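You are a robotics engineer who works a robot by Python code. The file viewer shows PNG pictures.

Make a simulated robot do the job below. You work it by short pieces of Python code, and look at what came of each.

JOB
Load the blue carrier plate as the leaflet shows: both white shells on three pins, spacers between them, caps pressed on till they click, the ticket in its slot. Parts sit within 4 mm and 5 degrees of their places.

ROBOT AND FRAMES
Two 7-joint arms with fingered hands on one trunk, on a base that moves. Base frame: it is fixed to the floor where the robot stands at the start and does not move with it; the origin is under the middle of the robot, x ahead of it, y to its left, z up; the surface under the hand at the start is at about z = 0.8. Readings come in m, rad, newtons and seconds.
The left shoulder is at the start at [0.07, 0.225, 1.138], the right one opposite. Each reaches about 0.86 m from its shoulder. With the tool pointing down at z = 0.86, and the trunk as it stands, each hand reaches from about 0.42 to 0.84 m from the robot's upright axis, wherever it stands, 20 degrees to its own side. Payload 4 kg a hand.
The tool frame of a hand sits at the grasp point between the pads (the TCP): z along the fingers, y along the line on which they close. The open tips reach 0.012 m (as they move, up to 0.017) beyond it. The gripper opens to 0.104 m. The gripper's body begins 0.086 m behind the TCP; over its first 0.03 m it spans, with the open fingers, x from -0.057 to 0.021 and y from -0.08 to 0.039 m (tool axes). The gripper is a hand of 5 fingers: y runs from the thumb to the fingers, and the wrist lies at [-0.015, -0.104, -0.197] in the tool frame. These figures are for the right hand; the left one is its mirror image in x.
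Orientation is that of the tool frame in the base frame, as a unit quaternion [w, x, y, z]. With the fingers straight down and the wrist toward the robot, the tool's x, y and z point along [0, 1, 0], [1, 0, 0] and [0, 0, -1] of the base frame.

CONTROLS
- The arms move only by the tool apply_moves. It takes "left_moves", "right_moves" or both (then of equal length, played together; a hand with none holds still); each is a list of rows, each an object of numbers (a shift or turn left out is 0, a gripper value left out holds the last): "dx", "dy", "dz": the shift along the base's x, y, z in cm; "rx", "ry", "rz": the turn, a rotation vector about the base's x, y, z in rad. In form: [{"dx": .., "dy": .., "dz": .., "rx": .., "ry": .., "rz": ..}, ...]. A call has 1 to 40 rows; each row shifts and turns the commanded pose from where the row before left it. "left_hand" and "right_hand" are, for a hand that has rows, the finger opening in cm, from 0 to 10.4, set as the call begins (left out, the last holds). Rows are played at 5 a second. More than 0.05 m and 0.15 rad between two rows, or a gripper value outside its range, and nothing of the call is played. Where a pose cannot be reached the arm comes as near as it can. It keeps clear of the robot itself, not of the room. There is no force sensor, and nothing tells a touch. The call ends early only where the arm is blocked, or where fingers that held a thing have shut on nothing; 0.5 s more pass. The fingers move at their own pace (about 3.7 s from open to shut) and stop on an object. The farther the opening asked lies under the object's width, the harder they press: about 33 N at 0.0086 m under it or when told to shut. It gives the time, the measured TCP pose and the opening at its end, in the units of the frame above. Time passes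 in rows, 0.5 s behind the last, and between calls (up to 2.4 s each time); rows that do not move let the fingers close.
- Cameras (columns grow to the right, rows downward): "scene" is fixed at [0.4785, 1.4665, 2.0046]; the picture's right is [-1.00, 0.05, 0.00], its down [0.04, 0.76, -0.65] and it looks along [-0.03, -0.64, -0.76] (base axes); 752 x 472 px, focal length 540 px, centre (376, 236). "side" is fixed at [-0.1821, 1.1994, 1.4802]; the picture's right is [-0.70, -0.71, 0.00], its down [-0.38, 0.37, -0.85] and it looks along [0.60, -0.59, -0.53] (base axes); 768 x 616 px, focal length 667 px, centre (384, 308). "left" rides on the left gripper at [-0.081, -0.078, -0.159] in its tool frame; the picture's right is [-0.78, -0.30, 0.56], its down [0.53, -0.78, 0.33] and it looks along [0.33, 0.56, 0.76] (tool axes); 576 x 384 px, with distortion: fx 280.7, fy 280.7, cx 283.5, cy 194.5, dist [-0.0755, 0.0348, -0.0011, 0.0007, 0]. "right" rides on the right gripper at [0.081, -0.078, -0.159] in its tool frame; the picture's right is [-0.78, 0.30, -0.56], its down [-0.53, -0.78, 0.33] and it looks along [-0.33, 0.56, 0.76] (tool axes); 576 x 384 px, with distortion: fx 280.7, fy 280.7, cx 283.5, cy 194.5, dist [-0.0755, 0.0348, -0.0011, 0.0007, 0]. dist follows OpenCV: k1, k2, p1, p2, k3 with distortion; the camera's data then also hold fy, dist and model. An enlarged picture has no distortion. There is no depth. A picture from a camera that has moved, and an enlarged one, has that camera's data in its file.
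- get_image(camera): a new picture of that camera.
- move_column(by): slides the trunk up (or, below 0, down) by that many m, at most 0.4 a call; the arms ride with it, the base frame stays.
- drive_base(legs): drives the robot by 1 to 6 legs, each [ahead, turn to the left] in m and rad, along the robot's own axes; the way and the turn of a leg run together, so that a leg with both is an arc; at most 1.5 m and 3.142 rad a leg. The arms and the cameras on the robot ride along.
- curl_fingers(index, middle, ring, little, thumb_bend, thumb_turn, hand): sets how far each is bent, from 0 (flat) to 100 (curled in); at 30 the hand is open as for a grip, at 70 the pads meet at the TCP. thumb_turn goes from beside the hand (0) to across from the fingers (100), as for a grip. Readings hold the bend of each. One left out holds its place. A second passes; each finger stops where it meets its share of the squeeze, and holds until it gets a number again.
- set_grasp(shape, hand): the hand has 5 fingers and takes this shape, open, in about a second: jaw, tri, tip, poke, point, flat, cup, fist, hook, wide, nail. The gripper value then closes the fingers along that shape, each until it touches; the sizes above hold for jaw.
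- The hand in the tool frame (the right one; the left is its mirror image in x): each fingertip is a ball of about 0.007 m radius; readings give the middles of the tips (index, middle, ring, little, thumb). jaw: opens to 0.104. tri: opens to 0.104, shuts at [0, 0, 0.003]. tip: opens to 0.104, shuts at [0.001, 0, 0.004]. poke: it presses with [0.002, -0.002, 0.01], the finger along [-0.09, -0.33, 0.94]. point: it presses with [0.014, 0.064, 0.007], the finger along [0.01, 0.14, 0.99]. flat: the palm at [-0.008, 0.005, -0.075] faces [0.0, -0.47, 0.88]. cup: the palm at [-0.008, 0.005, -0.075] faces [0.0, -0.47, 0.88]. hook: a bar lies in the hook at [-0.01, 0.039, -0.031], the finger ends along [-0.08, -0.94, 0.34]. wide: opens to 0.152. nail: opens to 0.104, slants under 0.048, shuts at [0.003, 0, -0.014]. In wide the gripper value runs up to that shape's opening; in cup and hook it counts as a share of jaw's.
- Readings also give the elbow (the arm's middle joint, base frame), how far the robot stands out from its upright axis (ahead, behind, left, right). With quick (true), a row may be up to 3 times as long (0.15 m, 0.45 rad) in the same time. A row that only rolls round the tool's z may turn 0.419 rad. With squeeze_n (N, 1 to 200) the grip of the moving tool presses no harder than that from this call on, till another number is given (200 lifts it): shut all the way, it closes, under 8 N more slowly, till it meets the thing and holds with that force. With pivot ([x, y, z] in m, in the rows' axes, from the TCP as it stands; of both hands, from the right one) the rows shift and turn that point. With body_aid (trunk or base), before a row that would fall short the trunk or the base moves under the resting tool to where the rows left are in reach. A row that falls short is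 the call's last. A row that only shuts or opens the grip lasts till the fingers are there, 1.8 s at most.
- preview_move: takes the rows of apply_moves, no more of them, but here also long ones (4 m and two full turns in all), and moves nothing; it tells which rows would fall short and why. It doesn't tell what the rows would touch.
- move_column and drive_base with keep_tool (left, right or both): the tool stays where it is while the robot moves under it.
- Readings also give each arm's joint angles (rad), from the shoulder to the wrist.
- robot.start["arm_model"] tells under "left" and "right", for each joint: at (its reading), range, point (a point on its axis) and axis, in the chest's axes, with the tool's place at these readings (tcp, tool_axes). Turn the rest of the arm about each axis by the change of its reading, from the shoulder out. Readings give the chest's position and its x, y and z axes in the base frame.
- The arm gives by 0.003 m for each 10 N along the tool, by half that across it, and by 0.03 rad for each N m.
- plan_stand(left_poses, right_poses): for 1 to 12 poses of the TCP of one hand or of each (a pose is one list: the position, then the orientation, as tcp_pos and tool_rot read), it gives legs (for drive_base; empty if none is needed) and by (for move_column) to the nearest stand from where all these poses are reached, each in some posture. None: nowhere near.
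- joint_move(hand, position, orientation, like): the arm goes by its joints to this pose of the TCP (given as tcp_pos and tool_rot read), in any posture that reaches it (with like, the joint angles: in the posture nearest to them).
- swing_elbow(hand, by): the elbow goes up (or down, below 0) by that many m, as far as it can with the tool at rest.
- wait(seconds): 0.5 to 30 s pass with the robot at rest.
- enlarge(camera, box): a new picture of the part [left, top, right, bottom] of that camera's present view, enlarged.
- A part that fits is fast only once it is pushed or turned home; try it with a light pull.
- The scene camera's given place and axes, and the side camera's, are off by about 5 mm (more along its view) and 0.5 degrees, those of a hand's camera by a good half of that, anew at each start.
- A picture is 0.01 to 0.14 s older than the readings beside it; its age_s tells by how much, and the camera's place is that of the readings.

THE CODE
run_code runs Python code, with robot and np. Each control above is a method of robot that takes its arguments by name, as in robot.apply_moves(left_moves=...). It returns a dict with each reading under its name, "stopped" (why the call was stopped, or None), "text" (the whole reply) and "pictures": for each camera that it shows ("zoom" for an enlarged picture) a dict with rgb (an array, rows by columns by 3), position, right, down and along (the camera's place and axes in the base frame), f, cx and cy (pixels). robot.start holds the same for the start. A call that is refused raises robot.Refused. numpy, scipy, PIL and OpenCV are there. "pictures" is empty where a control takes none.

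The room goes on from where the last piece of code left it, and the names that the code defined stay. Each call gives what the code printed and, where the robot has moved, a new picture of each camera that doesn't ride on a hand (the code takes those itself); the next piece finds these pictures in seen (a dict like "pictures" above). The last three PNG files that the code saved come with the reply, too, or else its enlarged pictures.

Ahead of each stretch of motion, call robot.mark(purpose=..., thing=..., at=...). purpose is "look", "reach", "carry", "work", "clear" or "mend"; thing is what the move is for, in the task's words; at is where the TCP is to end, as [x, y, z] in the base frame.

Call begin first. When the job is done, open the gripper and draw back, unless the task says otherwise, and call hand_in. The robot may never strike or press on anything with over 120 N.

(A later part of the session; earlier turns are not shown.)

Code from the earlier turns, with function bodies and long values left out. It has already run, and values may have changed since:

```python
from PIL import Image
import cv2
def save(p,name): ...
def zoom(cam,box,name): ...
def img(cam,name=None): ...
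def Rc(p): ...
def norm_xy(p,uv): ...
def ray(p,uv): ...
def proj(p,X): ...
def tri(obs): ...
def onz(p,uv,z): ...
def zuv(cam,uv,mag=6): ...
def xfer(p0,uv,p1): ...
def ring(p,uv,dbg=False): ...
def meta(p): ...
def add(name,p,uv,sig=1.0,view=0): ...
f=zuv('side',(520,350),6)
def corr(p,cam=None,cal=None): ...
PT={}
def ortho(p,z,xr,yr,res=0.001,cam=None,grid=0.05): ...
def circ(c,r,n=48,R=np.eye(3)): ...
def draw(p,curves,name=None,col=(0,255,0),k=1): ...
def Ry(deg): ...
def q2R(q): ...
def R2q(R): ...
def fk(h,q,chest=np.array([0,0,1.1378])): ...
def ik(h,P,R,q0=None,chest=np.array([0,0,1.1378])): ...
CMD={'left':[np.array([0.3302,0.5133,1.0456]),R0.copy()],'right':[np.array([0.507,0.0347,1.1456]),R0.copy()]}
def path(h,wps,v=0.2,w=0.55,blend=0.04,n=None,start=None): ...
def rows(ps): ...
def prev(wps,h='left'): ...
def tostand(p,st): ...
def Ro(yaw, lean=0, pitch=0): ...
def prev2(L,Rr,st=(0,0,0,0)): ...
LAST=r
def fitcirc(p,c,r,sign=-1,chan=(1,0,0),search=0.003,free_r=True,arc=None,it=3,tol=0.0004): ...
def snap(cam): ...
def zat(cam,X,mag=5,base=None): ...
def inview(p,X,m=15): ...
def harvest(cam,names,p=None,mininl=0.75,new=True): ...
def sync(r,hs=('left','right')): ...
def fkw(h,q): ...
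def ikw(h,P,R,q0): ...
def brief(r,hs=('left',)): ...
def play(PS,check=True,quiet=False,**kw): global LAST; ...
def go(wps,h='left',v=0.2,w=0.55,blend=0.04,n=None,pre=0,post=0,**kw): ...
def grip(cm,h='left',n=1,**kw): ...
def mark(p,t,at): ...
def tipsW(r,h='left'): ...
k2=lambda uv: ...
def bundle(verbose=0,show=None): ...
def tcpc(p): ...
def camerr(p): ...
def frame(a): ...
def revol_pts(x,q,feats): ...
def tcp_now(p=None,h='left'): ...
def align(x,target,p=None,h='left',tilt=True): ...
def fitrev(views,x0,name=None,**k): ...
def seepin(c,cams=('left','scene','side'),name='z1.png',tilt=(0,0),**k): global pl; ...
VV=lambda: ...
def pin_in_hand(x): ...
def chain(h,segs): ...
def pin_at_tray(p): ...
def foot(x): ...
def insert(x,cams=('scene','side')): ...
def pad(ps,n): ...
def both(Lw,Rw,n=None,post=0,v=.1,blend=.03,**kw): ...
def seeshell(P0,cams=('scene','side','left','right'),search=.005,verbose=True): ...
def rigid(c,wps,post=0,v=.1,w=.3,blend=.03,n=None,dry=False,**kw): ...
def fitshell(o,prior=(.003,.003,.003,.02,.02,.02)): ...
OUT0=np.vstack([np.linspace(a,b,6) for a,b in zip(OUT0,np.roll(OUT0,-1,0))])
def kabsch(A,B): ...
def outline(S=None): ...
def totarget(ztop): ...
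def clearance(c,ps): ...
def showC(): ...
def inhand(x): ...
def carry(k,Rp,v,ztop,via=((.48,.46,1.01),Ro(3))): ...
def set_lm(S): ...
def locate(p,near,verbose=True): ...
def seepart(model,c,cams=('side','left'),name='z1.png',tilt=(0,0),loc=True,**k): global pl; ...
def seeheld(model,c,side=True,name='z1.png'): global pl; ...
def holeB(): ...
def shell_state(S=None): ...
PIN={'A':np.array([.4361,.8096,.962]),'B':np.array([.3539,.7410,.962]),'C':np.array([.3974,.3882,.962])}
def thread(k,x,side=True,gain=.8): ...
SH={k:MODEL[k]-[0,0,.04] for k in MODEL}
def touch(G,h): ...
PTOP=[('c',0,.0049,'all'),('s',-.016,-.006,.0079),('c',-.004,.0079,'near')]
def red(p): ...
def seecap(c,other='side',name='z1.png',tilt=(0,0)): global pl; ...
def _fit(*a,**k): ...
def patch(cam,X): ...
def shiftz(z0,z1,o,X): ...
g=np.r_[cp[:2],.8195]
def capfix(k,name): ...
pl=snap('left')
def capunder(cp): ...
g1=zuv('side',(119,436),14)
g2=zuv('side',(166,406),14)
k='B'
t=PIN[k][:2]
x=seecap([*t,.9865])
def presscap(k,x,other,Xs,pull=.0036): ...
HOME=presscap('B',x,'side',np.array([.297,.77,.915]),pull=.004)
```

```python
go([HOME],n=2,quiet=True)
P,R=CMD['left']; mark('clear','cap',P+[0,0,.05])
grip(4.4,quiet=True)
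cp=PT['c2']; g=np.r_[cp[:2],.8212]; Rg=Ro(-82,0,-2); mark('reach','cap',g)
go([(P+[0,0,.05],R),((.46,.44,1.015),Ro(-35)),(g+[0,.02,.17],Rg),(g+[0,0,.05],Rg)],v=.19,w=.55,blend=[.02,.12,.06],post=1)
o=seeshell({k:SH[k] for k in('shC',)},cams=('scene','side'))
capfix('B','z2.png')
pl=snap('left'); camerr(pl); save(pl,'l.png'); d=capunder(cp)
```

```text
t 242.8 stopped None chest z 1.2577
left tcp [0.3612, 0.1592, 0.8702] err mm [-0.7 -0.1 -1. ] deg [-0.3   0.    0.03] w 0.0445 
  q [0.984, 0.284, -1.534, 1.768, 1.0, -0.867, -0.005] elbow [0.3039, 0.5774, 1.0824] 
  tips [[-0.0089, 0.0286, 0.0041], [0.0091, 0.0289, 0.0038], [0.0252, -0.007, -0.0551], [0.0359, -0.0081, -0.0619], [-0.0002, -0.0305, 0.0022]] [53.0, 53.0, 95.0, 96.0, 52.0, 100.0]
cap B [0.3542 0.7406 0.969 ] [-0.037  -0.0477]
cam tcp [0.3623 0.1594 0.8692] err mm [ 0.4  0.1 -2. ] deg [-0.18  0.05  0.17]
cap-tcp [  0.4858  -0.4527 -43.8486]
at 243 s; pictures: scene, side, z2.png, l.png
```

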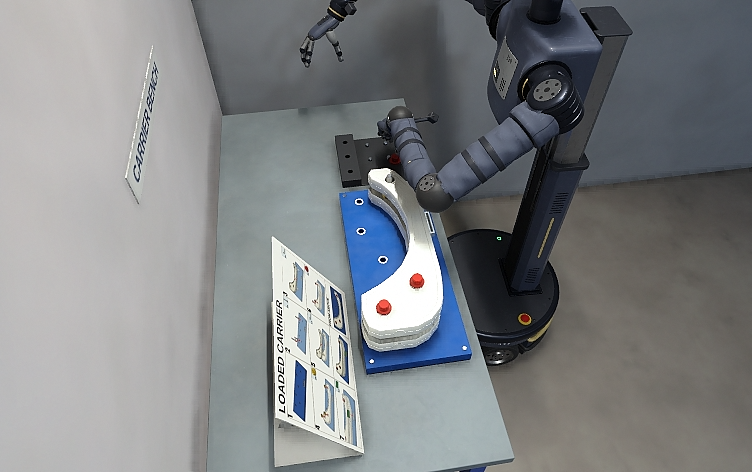

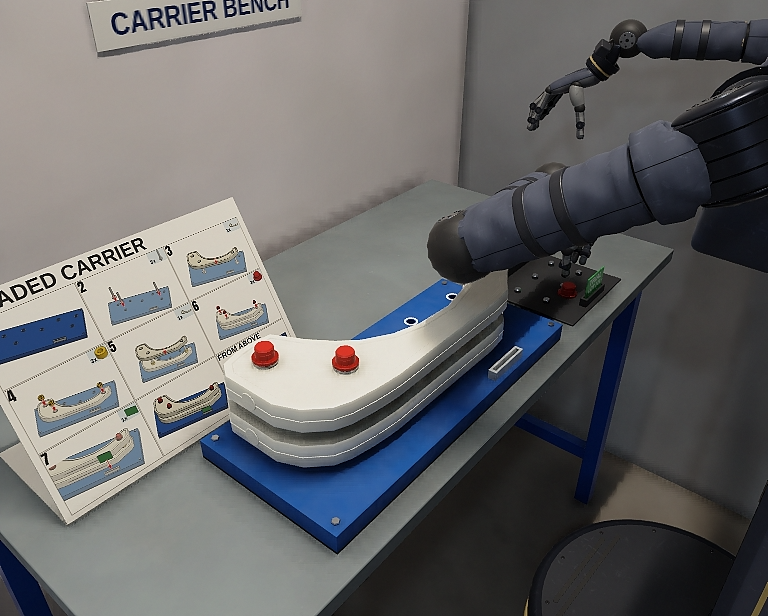

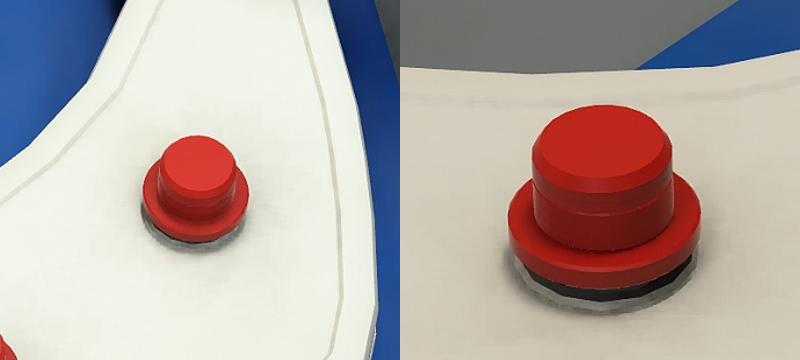

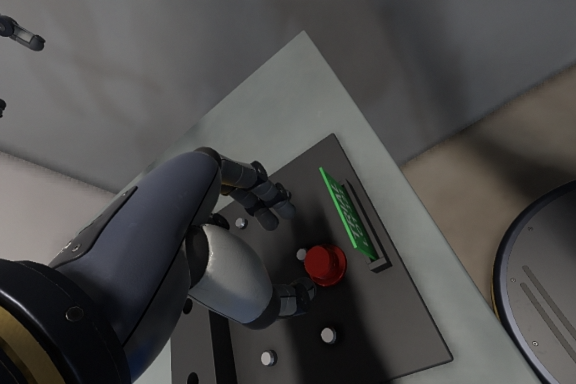

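```python
go([(g+[.0002,-.0003,0],Rg)],v=.07)
grip(1.5,squeeze_n=14)
assert .018<LAST['left_gripper_width']<.028
k='C'; t=PIN[k][:2]; set_lm({'shC':SH['shC']})
mark('carry','cap',[*t,.964])
carry('C',Ro(-35,0,-3.5),np.array([.0008,.001,-.0042]),.987,via=None)
x=seecap([*t,.9865],'scene'); print((x[:2]-t)*1000)
```

```text
t 244.6 stopped None chest z 1.2576
left tcp [0.3617, 0.1602, 0.8201] err mm [-0.4  1.2 -1.1] deg [-0.18  0.01  0.03] w 0.0445 
  q [0.923, 0.267, -1.588, 1.658, 0.974, -0.764, -0.066] elbow [0.2897, 0.5711, 1.0632] 
  tips [[-0.0089, 0.0286, 0.0041], [0.0091, 0.0289, 0.0038], [0.0252, -0.007, -0.0551], [0.0359, -0.0081, -0.0619], [-0.0002, -0.0305, 0.0022]] [53.0, 53.0, 95.0, 96.0, 52.0, 100.0]
t 245.9 stopped None chest z 1.2577
left tcp [0.36, 0.1594, 0.8201] err mm [-2.1  0.4 -1.1] deg [-0.31  0.23 -0.2 ] w 0.024 
  q [0.923, 0.267, -1.588, 1.662, 0.974, -0.764, -0.065] elbow [0.2897, 0.5711, 1.0632] 
  tips [[-0.0083, 0.0164, 0.0028], [0.0081, 0.0184, 0.0044], [0.0249, -0.0069, -0.0602], [0.0358, -0.0064, -0.0665], [-0.0001, -0.0168, 0.0022]] [63.0, 60.0, 98.0, 99.0, 60.0, 100.0]
t 249.6 stopped None chest z 1.2562
left tcp [0.3955, 0.3886, 0.9799] err mm [-0.7  1.5 -2.8] deg [-0.25  0.26 -0.19] w 0.0206 
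  q [0.988, 0.956, -1.262, 2.339, 0.763, -1.107, 0.737] elbow [0.1982, 0.7576, 1.1439] 
  tips [[-0.0079, 0.0149, 0.0036], [0.0076, 0.0182, 0.0044], [0.0251, -0.0044, -0.0659], [0.0364, -0.0045, -0.0705], [-0.0006, -0.0192, 0.0028]] [64.0, 61.0, 100.0, 100.0, 61.0, 100.0]
top [0.3962 0.3891 0.9849] bottom [0.3958 0.3885 0.9639] res [0.12 0.33] tilt [1.  1.8] top above tcp 4.5
[-1.1014  1.756 ]
at 250 s; pictures: scene, side, z1.png
```

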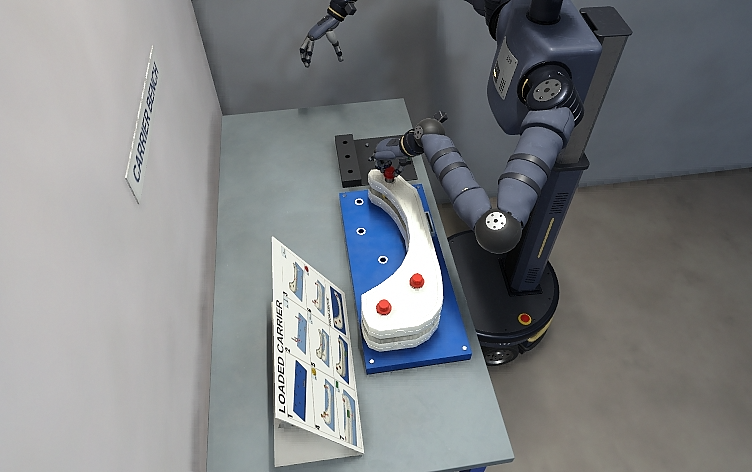

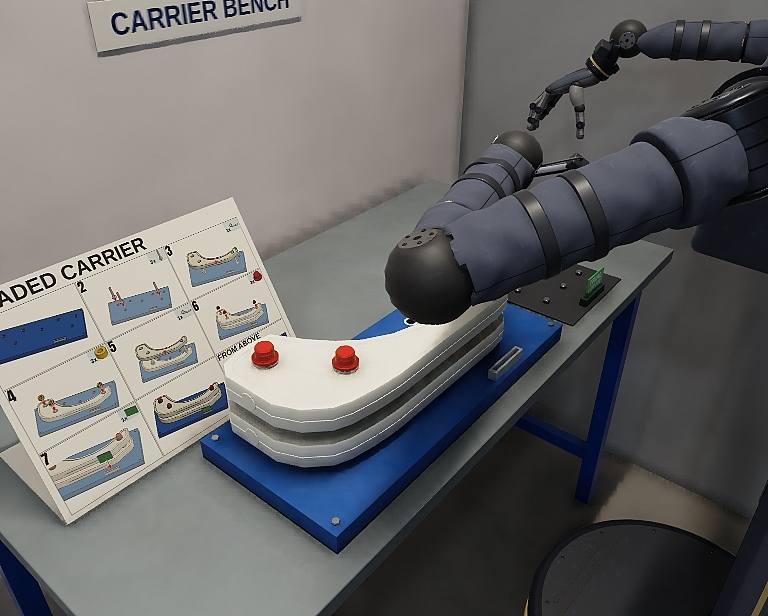

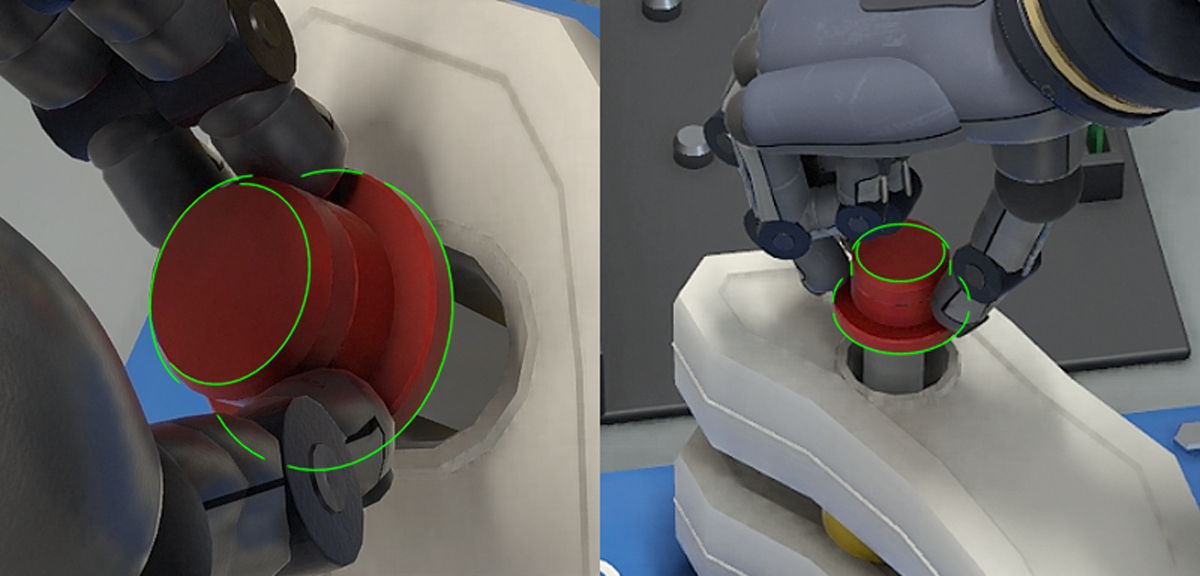

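```python
x[:2]=t+(x[:2]-t)*.85
HOME=presscap('C',x,'scene',np.array([.435,.385,.91]),pull=.0036)
```

```text
t 252.1 stopped None chest z 1.2562
left tcp [0.3967, 0.3859, 0.9715] err mm [-0.5  0.2 -0.8] deg [ 0.05  0.04 -0.02] w 0.0208 
  q [0.974, 0.925, -1.281, 2.332, 0.7, -1.138, 0.745] elbow [0.2039, 0.752, 1.142] 
  tips [[-0.0079, 0.0149, 0.0036], [0.0076, 0.0182, 0.0044], [0.0251, -0.0044, -0.0659], [0.0364, -0.0045, -0.0705], [0.0012, -0.0189, 0.0022]] [64.0, 61.0, 100.0, 100.0, 62.0, 100.0]
top [0.3975 0.3867 0.9752] bottom [0.3978 0.3869 0.954 ] res [0.02 0.17] tilt [-0.8 -0.5] top above tcp 4.3
t 253.4 stopped None chest z 1.2569
left tcp [0.3971, 0.385, 0.9632] err mm [ 0.  -1.1  5.6] deg [ 0.06 -0.22 -0.12] w 0.0208 
  q [0.953, 0.923, -1.288, 2.321, 0.67, -1.122, 0.745] elbow [0.1996, 0.753, 1.1374] 
  tips [[-0.0079, 0.0149, 0.0036], [0.0094, 0.0175, 0.0037], [0.0251, -0.0044, -0.0659], [0.0364, -0.0045, -0.0705], [0.0007, -0.0187, 0.0023]] [64.0, 61.0, 100.0, 100.0, 61.0, 100.0]
top [0.3971 0.3856 0.9669] bottom [0.3973 0.3859 0.9458] res [0.32 0.23] tilt [-0.3 -0.8] top above tcp 4.3
t 254.7 stopped None chest z 1.2565
left tcp [0.397, 0.3873, 0.9679] err mm [-0.1  1.2 -2.1] deg [-0.    0.14 -0.02] w 0.0194 
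  q [0.963, 0.925, -1.281, 2.328, 0.691, -1.136, 0.744] elbow [0.2002, 0.7499, 1.1374] 
  tips [[-0.0079, 0.0149, 0.0036], [0.0094, 0.0175, 0.0037], [0.0251, -0.0044, -0.0659], [0.0364, -0.0045, -0.0705], [-0.0005, -0.0176, 0.0031]] [64.0, 61.0, 100.0, 100.0, 62.0, 100.0]
top [0.397  0.387  0.9714] bottom [0.397  0.3873 0.9503] res [0.29 0.16] tilt [ 0.  -0.8] top above tcp 3.5
shell rose by (np.float64(3.3), 0.62)
at 255 s; pictures: scene, side, z1.png, z3.png, z2.png
```

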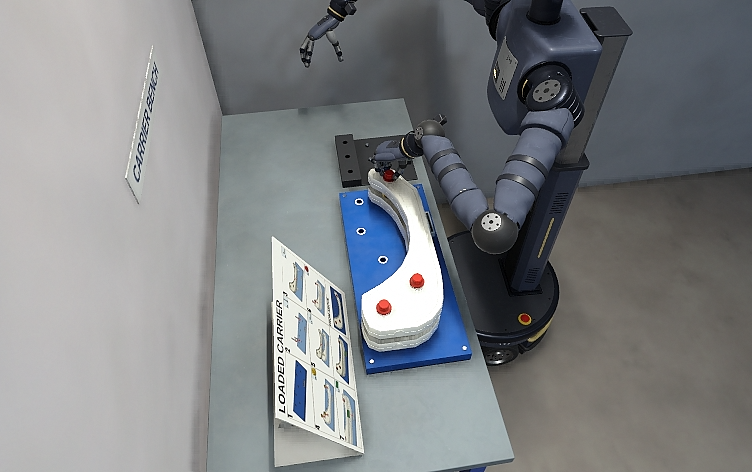

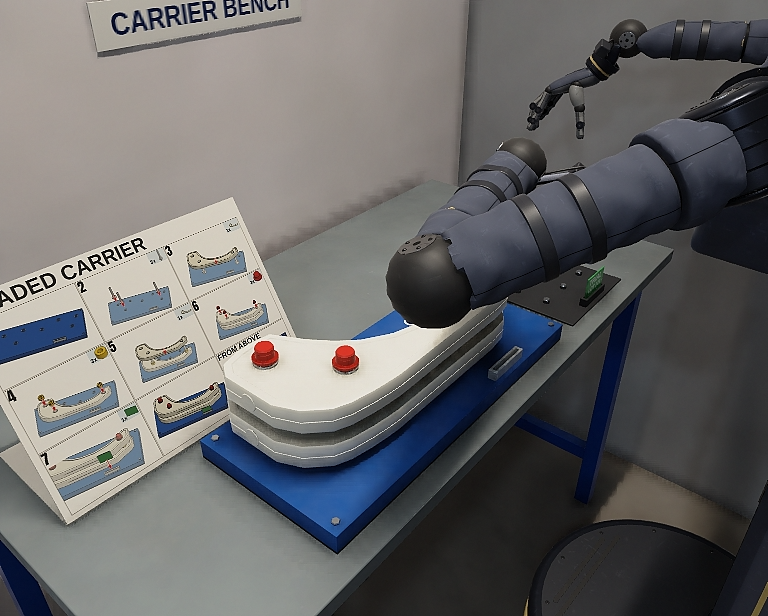

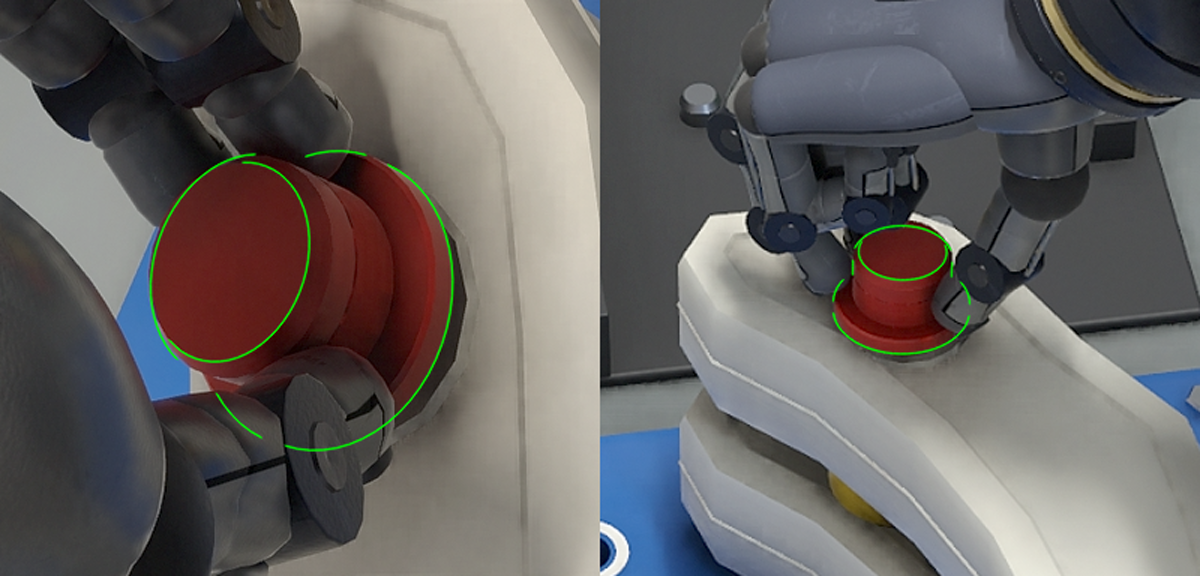

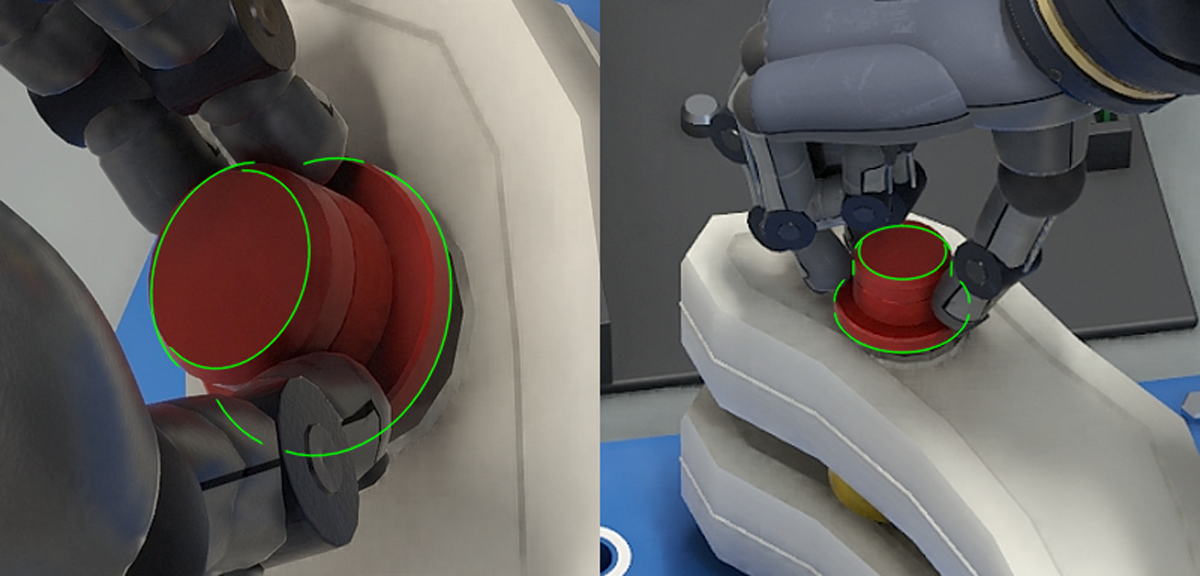

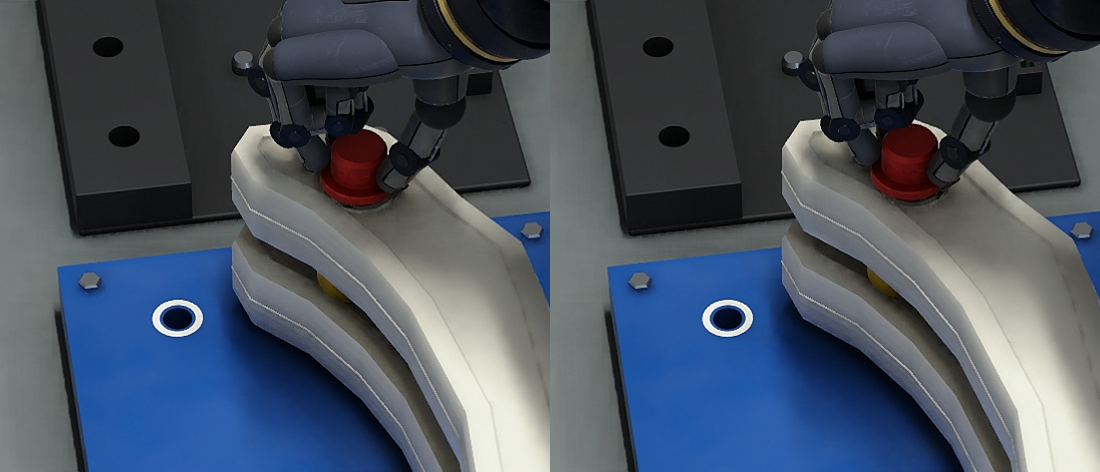

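```python
go([(HOME[0]-[0,0,.0014],HOME[1])],n=3)
P,R=CMD['left']; mark('clear','cap',P+[0,0,.05])
grip(4.4)
sl=np.array([PT[n] for n in('slA','slB','slC','slD','slA')])
zd=zat('side',sl[:4].mean(0)+[.01,0,.02],6); zs=zat('scene',sl[:4].mean(0)+[.01,0,.02],7)
O=outline()[2*len(OUT0):]
draw(zd,[sl,O],'z1.png'); draw(zs,[sl,O],'z2.png')
Image.fromarray(np.vstack([ortho(e_,.8471,(.27,.30),(.415,.515),.0001,grid=.01) for e_ in (f,zd)])).save('z3.png')
print(O[(O[:,1]>.40)&(O[:,1]<.54)&(O[:,0]<.35)])
```

```text
t 255.6 stopped None chest z 1.2566
left tcp [0.3958, 0.3861, 0.9641] err mm [-1.3 -0.  -0.9] deg [-0.1   0.09 -0.13] w 0.0195 
  q [0.955, 0.922, -1.285, 2.323, 0.679, -1.127, 0.744] elbow [0.1998, 0.7492, 1.1389] 
  tips [[-0.0079, 0.0149, 0.0036], [0.0086, 0.0179, 0.0041], [0.0251, -0.0044, -0.0659], [0.0364, -0.0045, -0.0705], [-0.0001, -0.0193, 0.0036]] [64.0, 61.0, 100.0, 100.0, 62.0, 100.0]
t 257.1 stopped None chest z 1.2565
left tcp [0.3957, 0.3861, 0.9641] err mm [-1.4 -0.  -0.9] deg [-0.1   0.09 -0.03] w 0.0446 
  q [0.955, 0.923, -1.285, 2.323, 0.679, -1.127, 0.744] elbow [0.1998, 0.7492, 1.1389] 
  tips [[-0.0078, 0.0294, 0.0043], [0.0078, 0.0293, 0.0034], [0.0246, -0.0071, -0.0578], [0.0371, -0.0077, -0.0642], [0.0001, -0.0296, 0.0029]] [53.0, 53.0, 97.0, 98.0, 52.0, 100.0]
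[[0.3094 0.5303 0.9442]
 [0.3094 0.5303 0.9442]
 [0.3108 0.5173 0.9442]
 [0.3123 0.5044 0.9442]
 [0.3137 0.4914 0.9442]
 [0.3151 0.4784 0.9442]
 [0.3165 0.4654 0.9442]
 [0.3165 0.4654 0.9442]
 [0.3182 0.4574 0.9442]
 [0.3199 0.4494 0.9442]
 [0.3215 0.4414 0.9442]
 [0.3232 0.4335 0.9442]
 [0.3249 0.4255 0.9442]
 [0.3249 0.4255 0.9442]
 [0.3361 0.4104 0.9442]]
at 257 s; pictures: scene, side, z1.png, z2.png, z3.png
```

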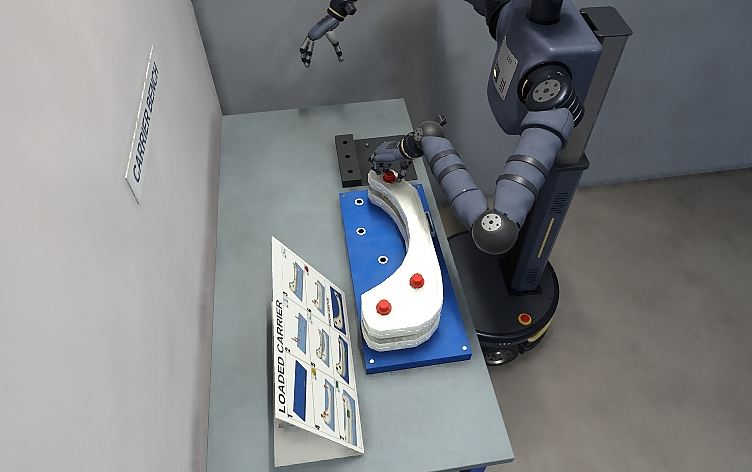

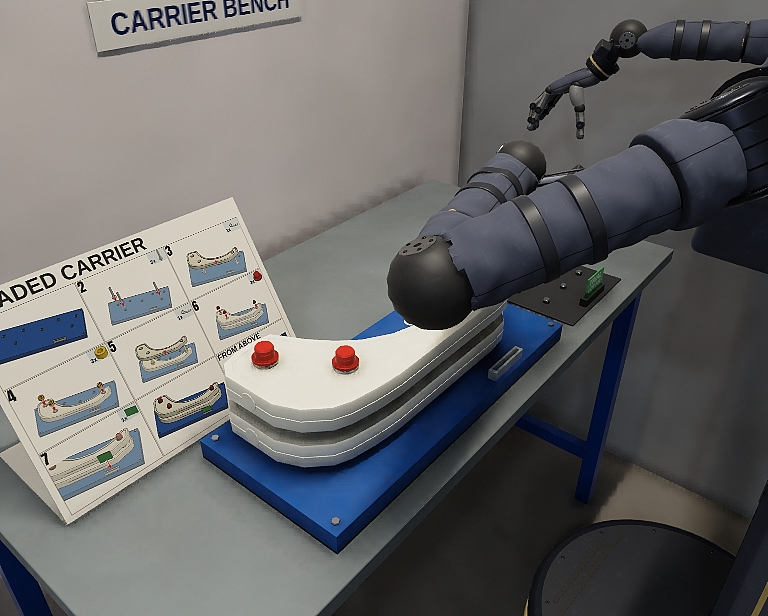

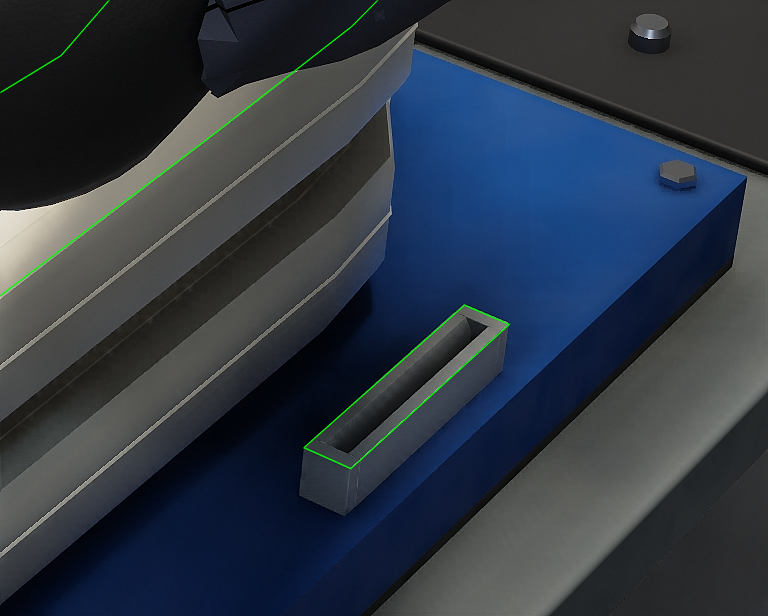

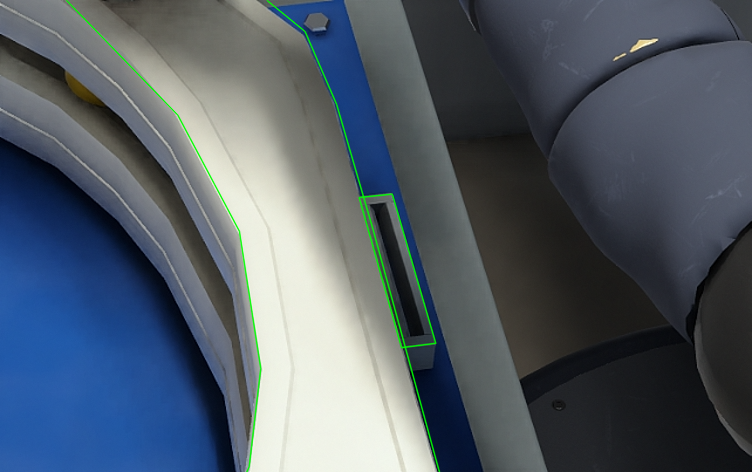

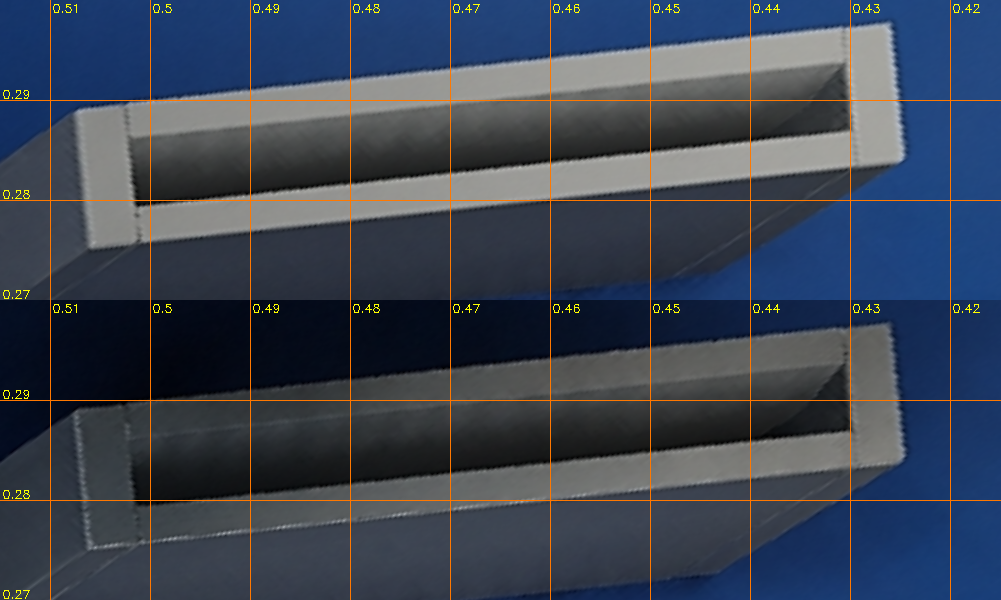

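```python
p=snap('scene'); q=snap('side')
a=cv2.resize(p['rgb'],None,fx=2,fy=2,interpolation=cv2.INTER_CUBIC); Image.fromarray(a).save('a.png')
b=cv2.resize(q['rgb'],None,fx=2,fy=2,interpolation=cv2.INTER_CUBIC); Image.fromarray(b).save('b.png')
z=zat('side',[0.3212,0.1378,0.84],6); save(z,'c.png')
print(sorted(PT.keys()))
import os; print([f for f in os.listdir('.') if f.endswith('.png')])
```

```text
['bA', 'bB', 'bC', 'bD', 'boltR1', 'boltR2', 'c1', 'c2', 'c3', 'h1', 'h2', 'h3', 'h4', 'h5', 'h6', 'h7', 'p1t', 'p2t', 'p3t', 'peg1', 'peg2', 's1', 's2', 's3', 'shA', 'shB', 'shC', 'shK', 'slA', 'slB', 'slC', 'slD', 'tk1', 'tk2']
['r.png', 'a.png', 'c.png', 'zA.png', 'z3.png', 'z1.png', 'l.png', 'zc1.png', 'zB.png', 'z2.png', 'b.png']
at 257 s; pictures: a.png, b.png, c.png
```

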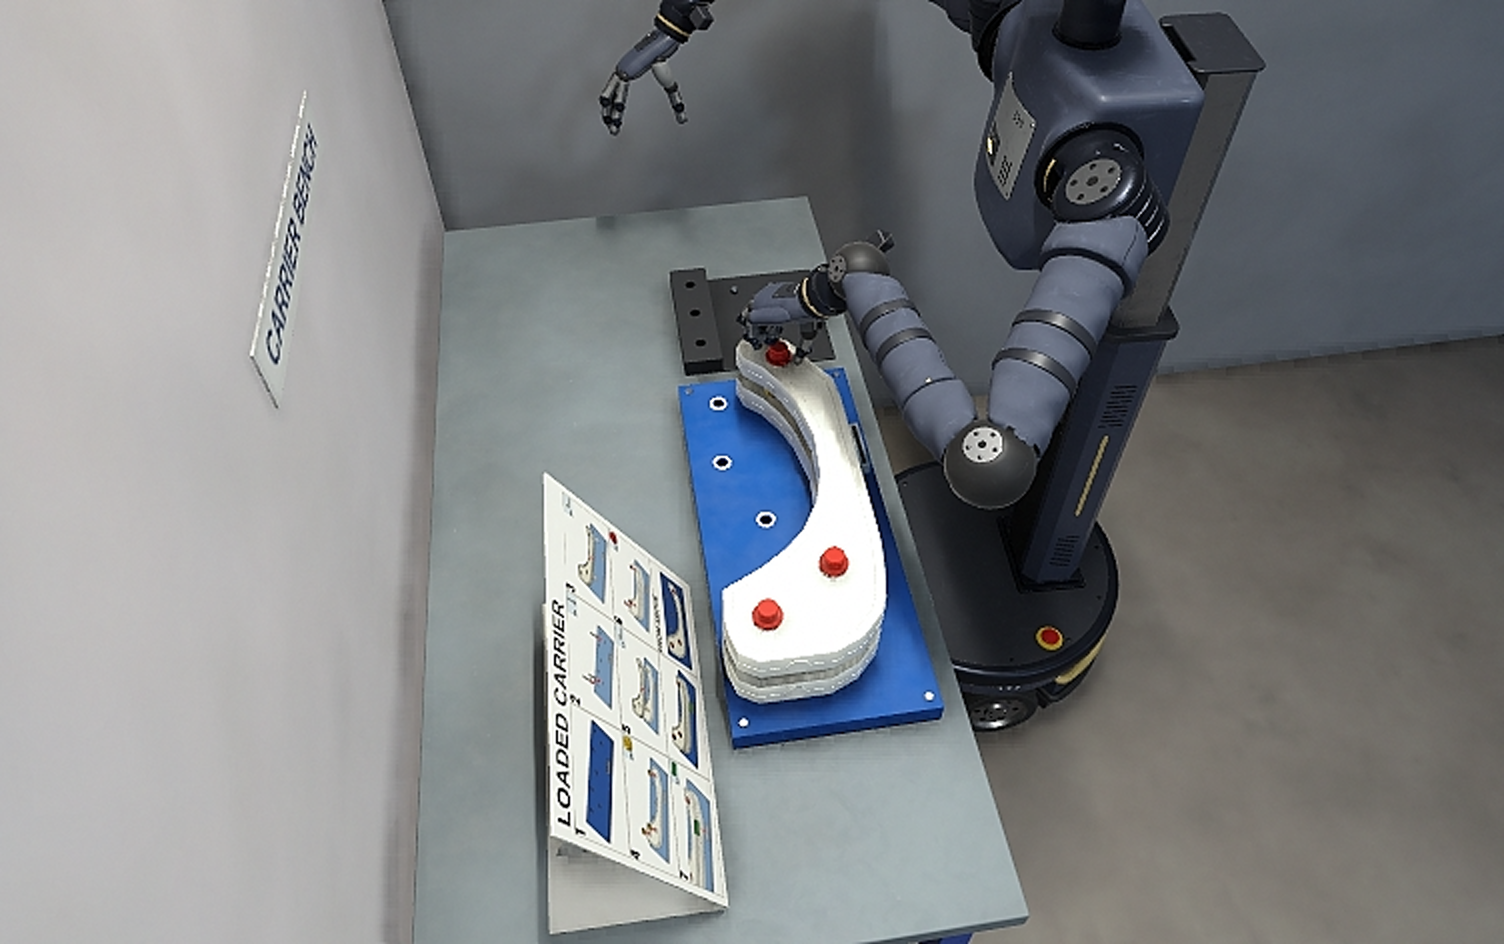

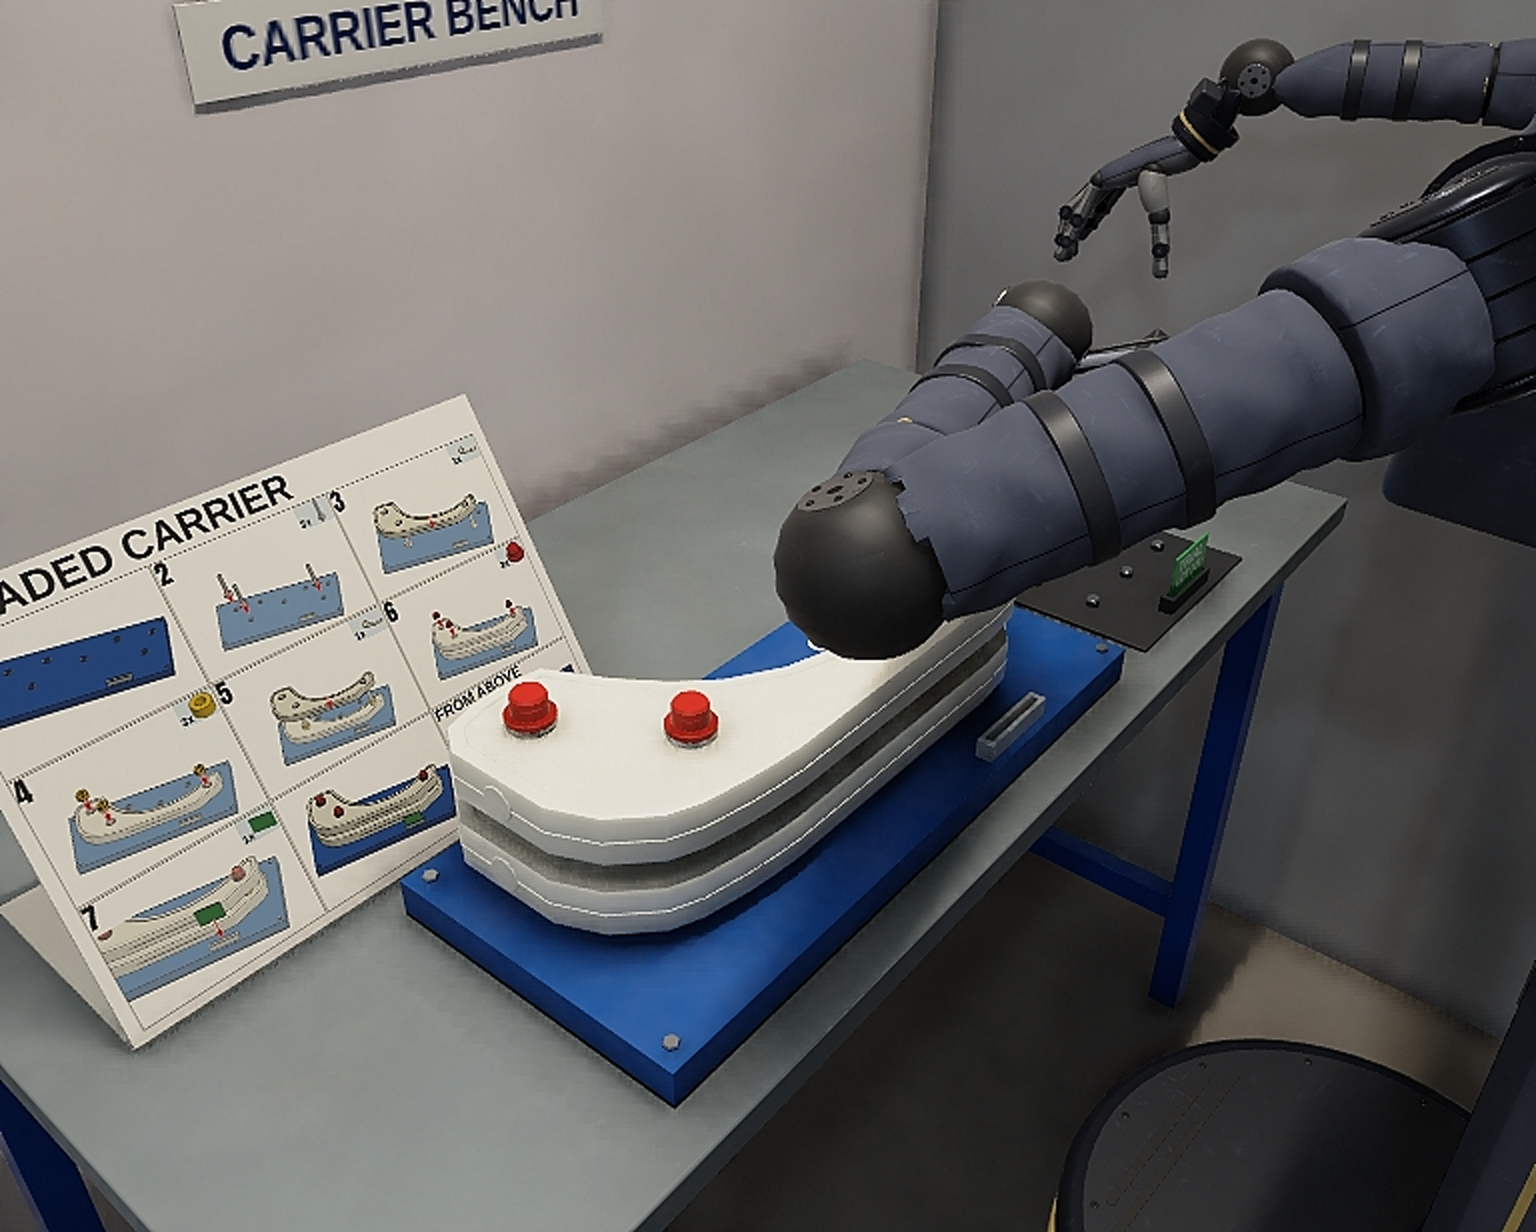

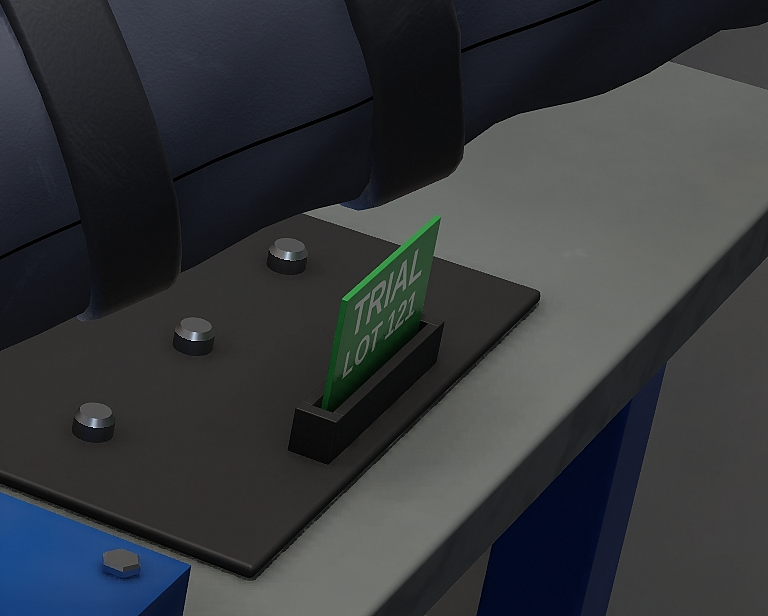

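```python
print([k for k in robot.start.keys()])
am=robot.start['arm_model']['left']; print([j['range'] for j in am['joints']] if 'joints' in am else am)
for st in [(0,0,0,0),(0,0,0,0.12),(-0.12,0,0,0),(-0.2,0,0,0),(-0.26,0,0,0)]:
    print('---',st)
    s=np.array([st[0],st[1],st[3]])
    prev2([tuple(np.array([0.397,0.386,1.02])+s)+(-35,0,-3),(0.33,0.2,1.0,-5,0,-20),(0.321,0.138,0.90,6,0,-28),(0.321,0.138,0.848,6,0,-28),(0.321,0.138,0.91,6,0,-28),(0.29,0.33,0.91,6,0,-28),(0.2865,0.466,0.90,6,0,-28),(0.2865,0.466,0.875,6,0,-28)],None,st)
    prev2(None,[(0.36,0.12,0.95,6,0,-25),(0.321,0.138,0.90,6,0,-28),(0.321,0.138,0.848,6,0,-28),(0.321,0.138,0.91,6,0,-28),(0.29,0.33,0.91,6,0,-28),(0.2865,0.466,0.90,6,0,-28),(0.2865,0.466,0.875,6,0,-28)],st)
z=zat('scene',[0.2865,0.466,0.845],12); save(z,'a.png')
z=zat('side',[0.2865,0.466,0.845],12); save(z,'b.png')
```

```text
['stopped', 'text', 'time', 'left_tcp_pos', 'left_tool_rot', 'left_gripper_width', 'left_shape', 'left_bend', 'left_fingertips', 'left_joint angles', 'left_elbow', 'right_tcp_pos', 'right_tool_rot', 'right_gripper_width', 'right_shape', 'right_bend', 'right_fingertips', 'right_joint angles', 'right_elbow', 'trunk travel left (down, up)', 'robot x, y, heading', 'stands out', 'chest position', 'chest axes', 'pictures', 'arm_model']
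{'at': [-0.15987, 1.03149, 1.09572, 2.08689, 1.34338, -1.92649, 0.02793], 'range': [[-1.15192, 2.96706], [-0.40143, 2.56563], [-2.56563, 2.56563], [0.03491, 2.51327], [-2.86234, 2.86234], [-2.00713, 2.00713], [-3.00197, 3.00197]], 'point': [[0.0698, 0.1548, 0.0001], [0.0698, 0.2248, 0.0001], [0.0618, 0.3097, -0.05], [0.0543, 0.5171, -0.1535], [0.112, 0.5339, -0.0721], [0.2256, 0.5283, 0.1055], [0.2587, 0.5283, 0.0615]], 'axis': [[0.0, -1.0, -0.0002], [0.9873, 0.0, -0.159], [0.0817, -0.8582, 0.5068], [0.8155, -0.2348, -0.529], [-0.5387, 0.0265, -0.8421], [-0.0224, -0.9996, -0.0171], [-0.602, -0.0001, 0.7985]], 'slides': [False, False, False, False, False, False, False], 'tcp': [0.33, 0.5134, -0.0918], 'tool_axes': [[0.0001, 1.0, 0.0002], [1.0, -0.0001, 0.0002], [0.0002, 0.0002, -1.0]]}
--- (0, 0, 0, 0)
left hand would fall short: row 3, 4, 5, 6, 7, 8 (row 3: the arm would meet the robot's body; short by 0.103 m and 0.209 rad; another posture of the arm reaches the last pose; with body_aid the robot looks for a place from which the rows are in reach)
right hand would fall short: row 1, 2, 3, 4, 5, 6, 7 (row 1: joint 5 at its end (1 is at the shoulder); short by 0.093 m and 0.157 rad; the last pose is in reach with the trunk moved by -0.5 m; with body_aid the robot looks for a place from which the rows are in reach)
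--- (0, 0, 0, 0.12)
left hand would fall short: row 4 (row 4: the arm would meet the robot's body; short by 0.022 m and 0.0 rad; another posture of the arm reaches the last pose; with body_aid the robot looks for a place from which the rows are in reach)
right hand would fall short: row 1, 2, 3, 4, 5, 6, 7 (row 1: joint 5, 7 at its end (1 is at the shoulder); short by 0.112 m and 0.157 rad; the last pose is in reach with the trunk moved by -0.6 m; with body_aid the robot looks for a place from which the rows are in reach)
--- (-0.12, 0, 0, 0)
every row is in reach
right hand would fall short: row 1, 2, 3, 4, 5, 6, 7 (row 1: joint 5 at its end (1 is at the shoulder); short by 0.068 m and 0.157 rad; another posture of the arm reaches the last pose; with body_aid the robot looks for a place from which the rows are in reach)
--- (-0.2, 0, 0, 0)
every row is in reach
right hand would fall short: row 1, 2, 3, 4, 5, 6, 7 (row 1: joint 5 at its end (1 is at the shoulder); short by 0.043 m and 0.105 rad; the last pose is in reach with the trunk moved by 0.05 m; with body_aid the robot looks for a place from which the rows are in reach)
--- (-0.26, 0, 0, 0)
every row is in reach
right hand would fall short: row 1, 2, 3, 4, 5, 6, 7 (row 1: joint 5 at its end (1 is at the shoulder); short by 0.032 m and 0.087 rad; the last pose is in reach with the trunk moved by -0.25 m; with body_aid the robot looks for a place from which the rows are in reach)
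at 257 s; pictures: scene, side, a.png, b.png
```

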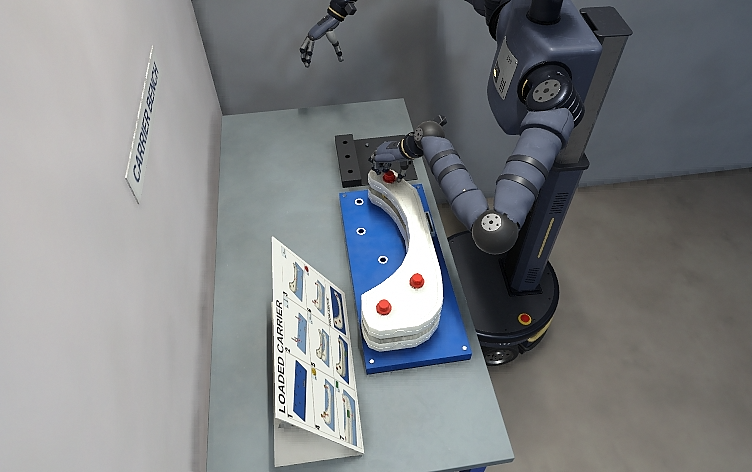

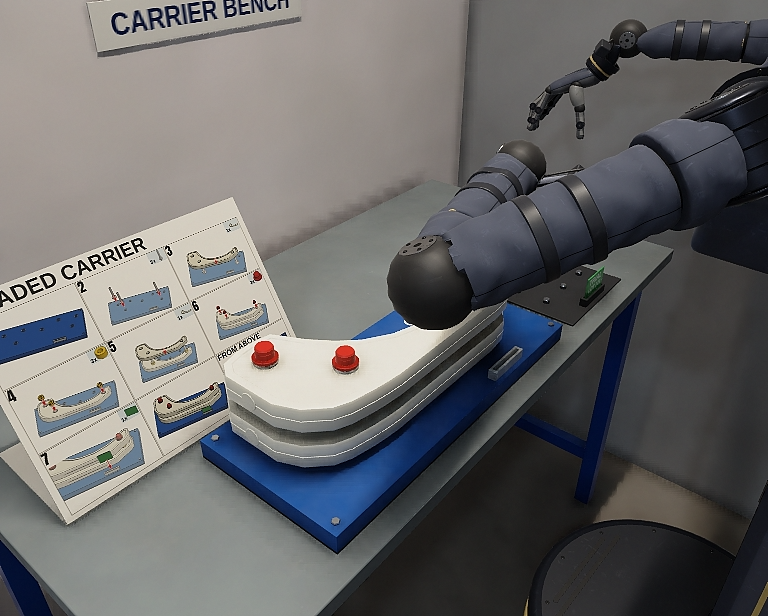

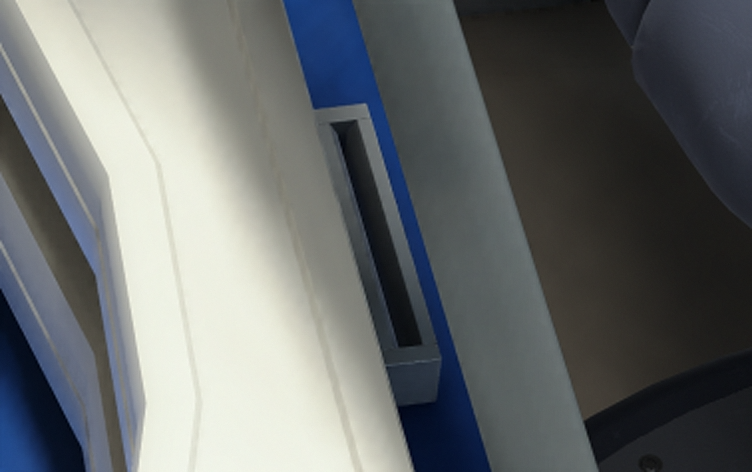

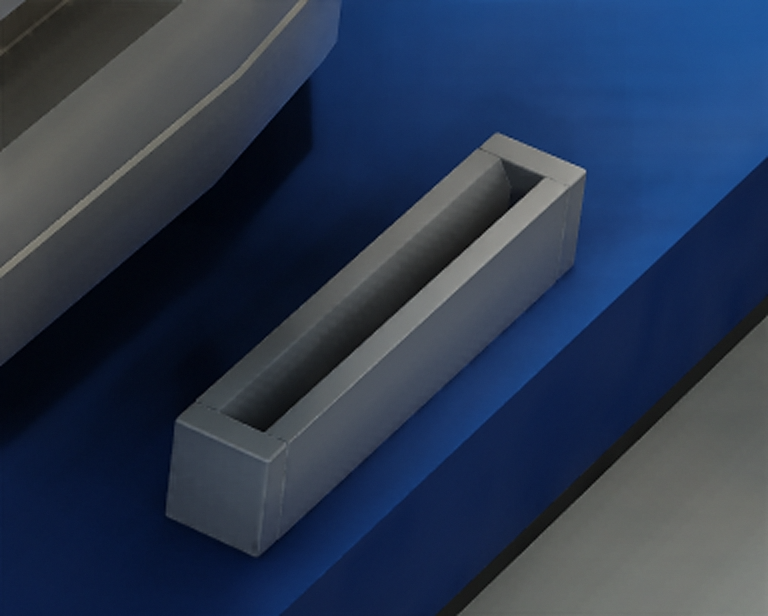

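```python
P=CMD['left'][0]+[-0.002,0,0.055]
mark('clear','cap',P)
go([(P,None)],v=0.12)
mark('reach','ticket',[0.3212,0.1378,0.85])
r=robot.drive_base(legs=[[-0.18,0]],keep_tool='left'); LAST=r; brief(r,('left','right')); print(r['stopped'],r['robot x, y, heading'],r['chest position']); sync(r)
capfix('C','z2.png')
```

```text
t 258.3 stopped None chest z 1.2566
left tcp [0.3933, 0.385, 1.0203] err mm [-1.8 -1.1  0.3] deg [ 0.05  0.04 -0.12] w 0.0446 
  q [1.082, 0.929, -1.227, 2.384, 0.841, -1.225, 0.754] elbow [0.2158, 0.7528, 1.1613] 
  tips [[-0.0078, 0.0294, 0.0043], [0.0078, 0.0293, 0.0034], [0.0257, -0.0072, -0.055], [0.0362, -0.0086, -0.0623], [0.0001, -0.0296, 0.0029]] [53.0, 53.0, 95.0, 96.0, 52.0, 100.0]
t 262.6 stopped None chest z 1.2558
left tcp [0.3965, 0.3836, 1.0185] err mm [ 1.4 -2.5 -1.5] deg [-0.1   0.09 -0.28] w 0.0446 
  q [1.21, 0.682, -1.215, 1.702, 1.072, -1.056, 0.318] elbow [0.0995, 0.6867, 1.1674] 
  tips [[-0.0078, 0.0294, 0.0043], [0.0078, 0.0293, 0.0034], [0.0257, -0.0072, -0.055], [0.0362, -0.0086, -0.0623], [0.0001, -0.0296, 0.0029]] [53.0, 53.0, 95.0, 96.0, 52.0, 100.0]
right tcp [0.4004, -0.09, 1.0281] err mm [-179.6  -10.    -1.9] deg [ 0.49  0.02 -0.08] w 0.0944 
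  q [1.354, 1.246, -1.412, 1.599, -1.566, 0.848, -2.911] elbow [0.0143, -0.2691, 1.2329] 
  tips [[0.0061, 0.055, 0.0046], [-0.0101, 0.0542, 0.0041], [-0.0284, 0.0549, -0.0002], [-0.0424, 0.0522, -0.0175], [-0.0001, -0.0555, 0.003]] [33.0, 34.0, 34.0, 35.0, 35.0, 98.0]
None [-0.1999, 0.252, 0.055] [-0.2008, 0.2526, 1.2558]
cap C [0.3972 0.387  0.9689] [-0.1403  0.043 ]
at 263 s; pictures: scene, side, z2.png
```

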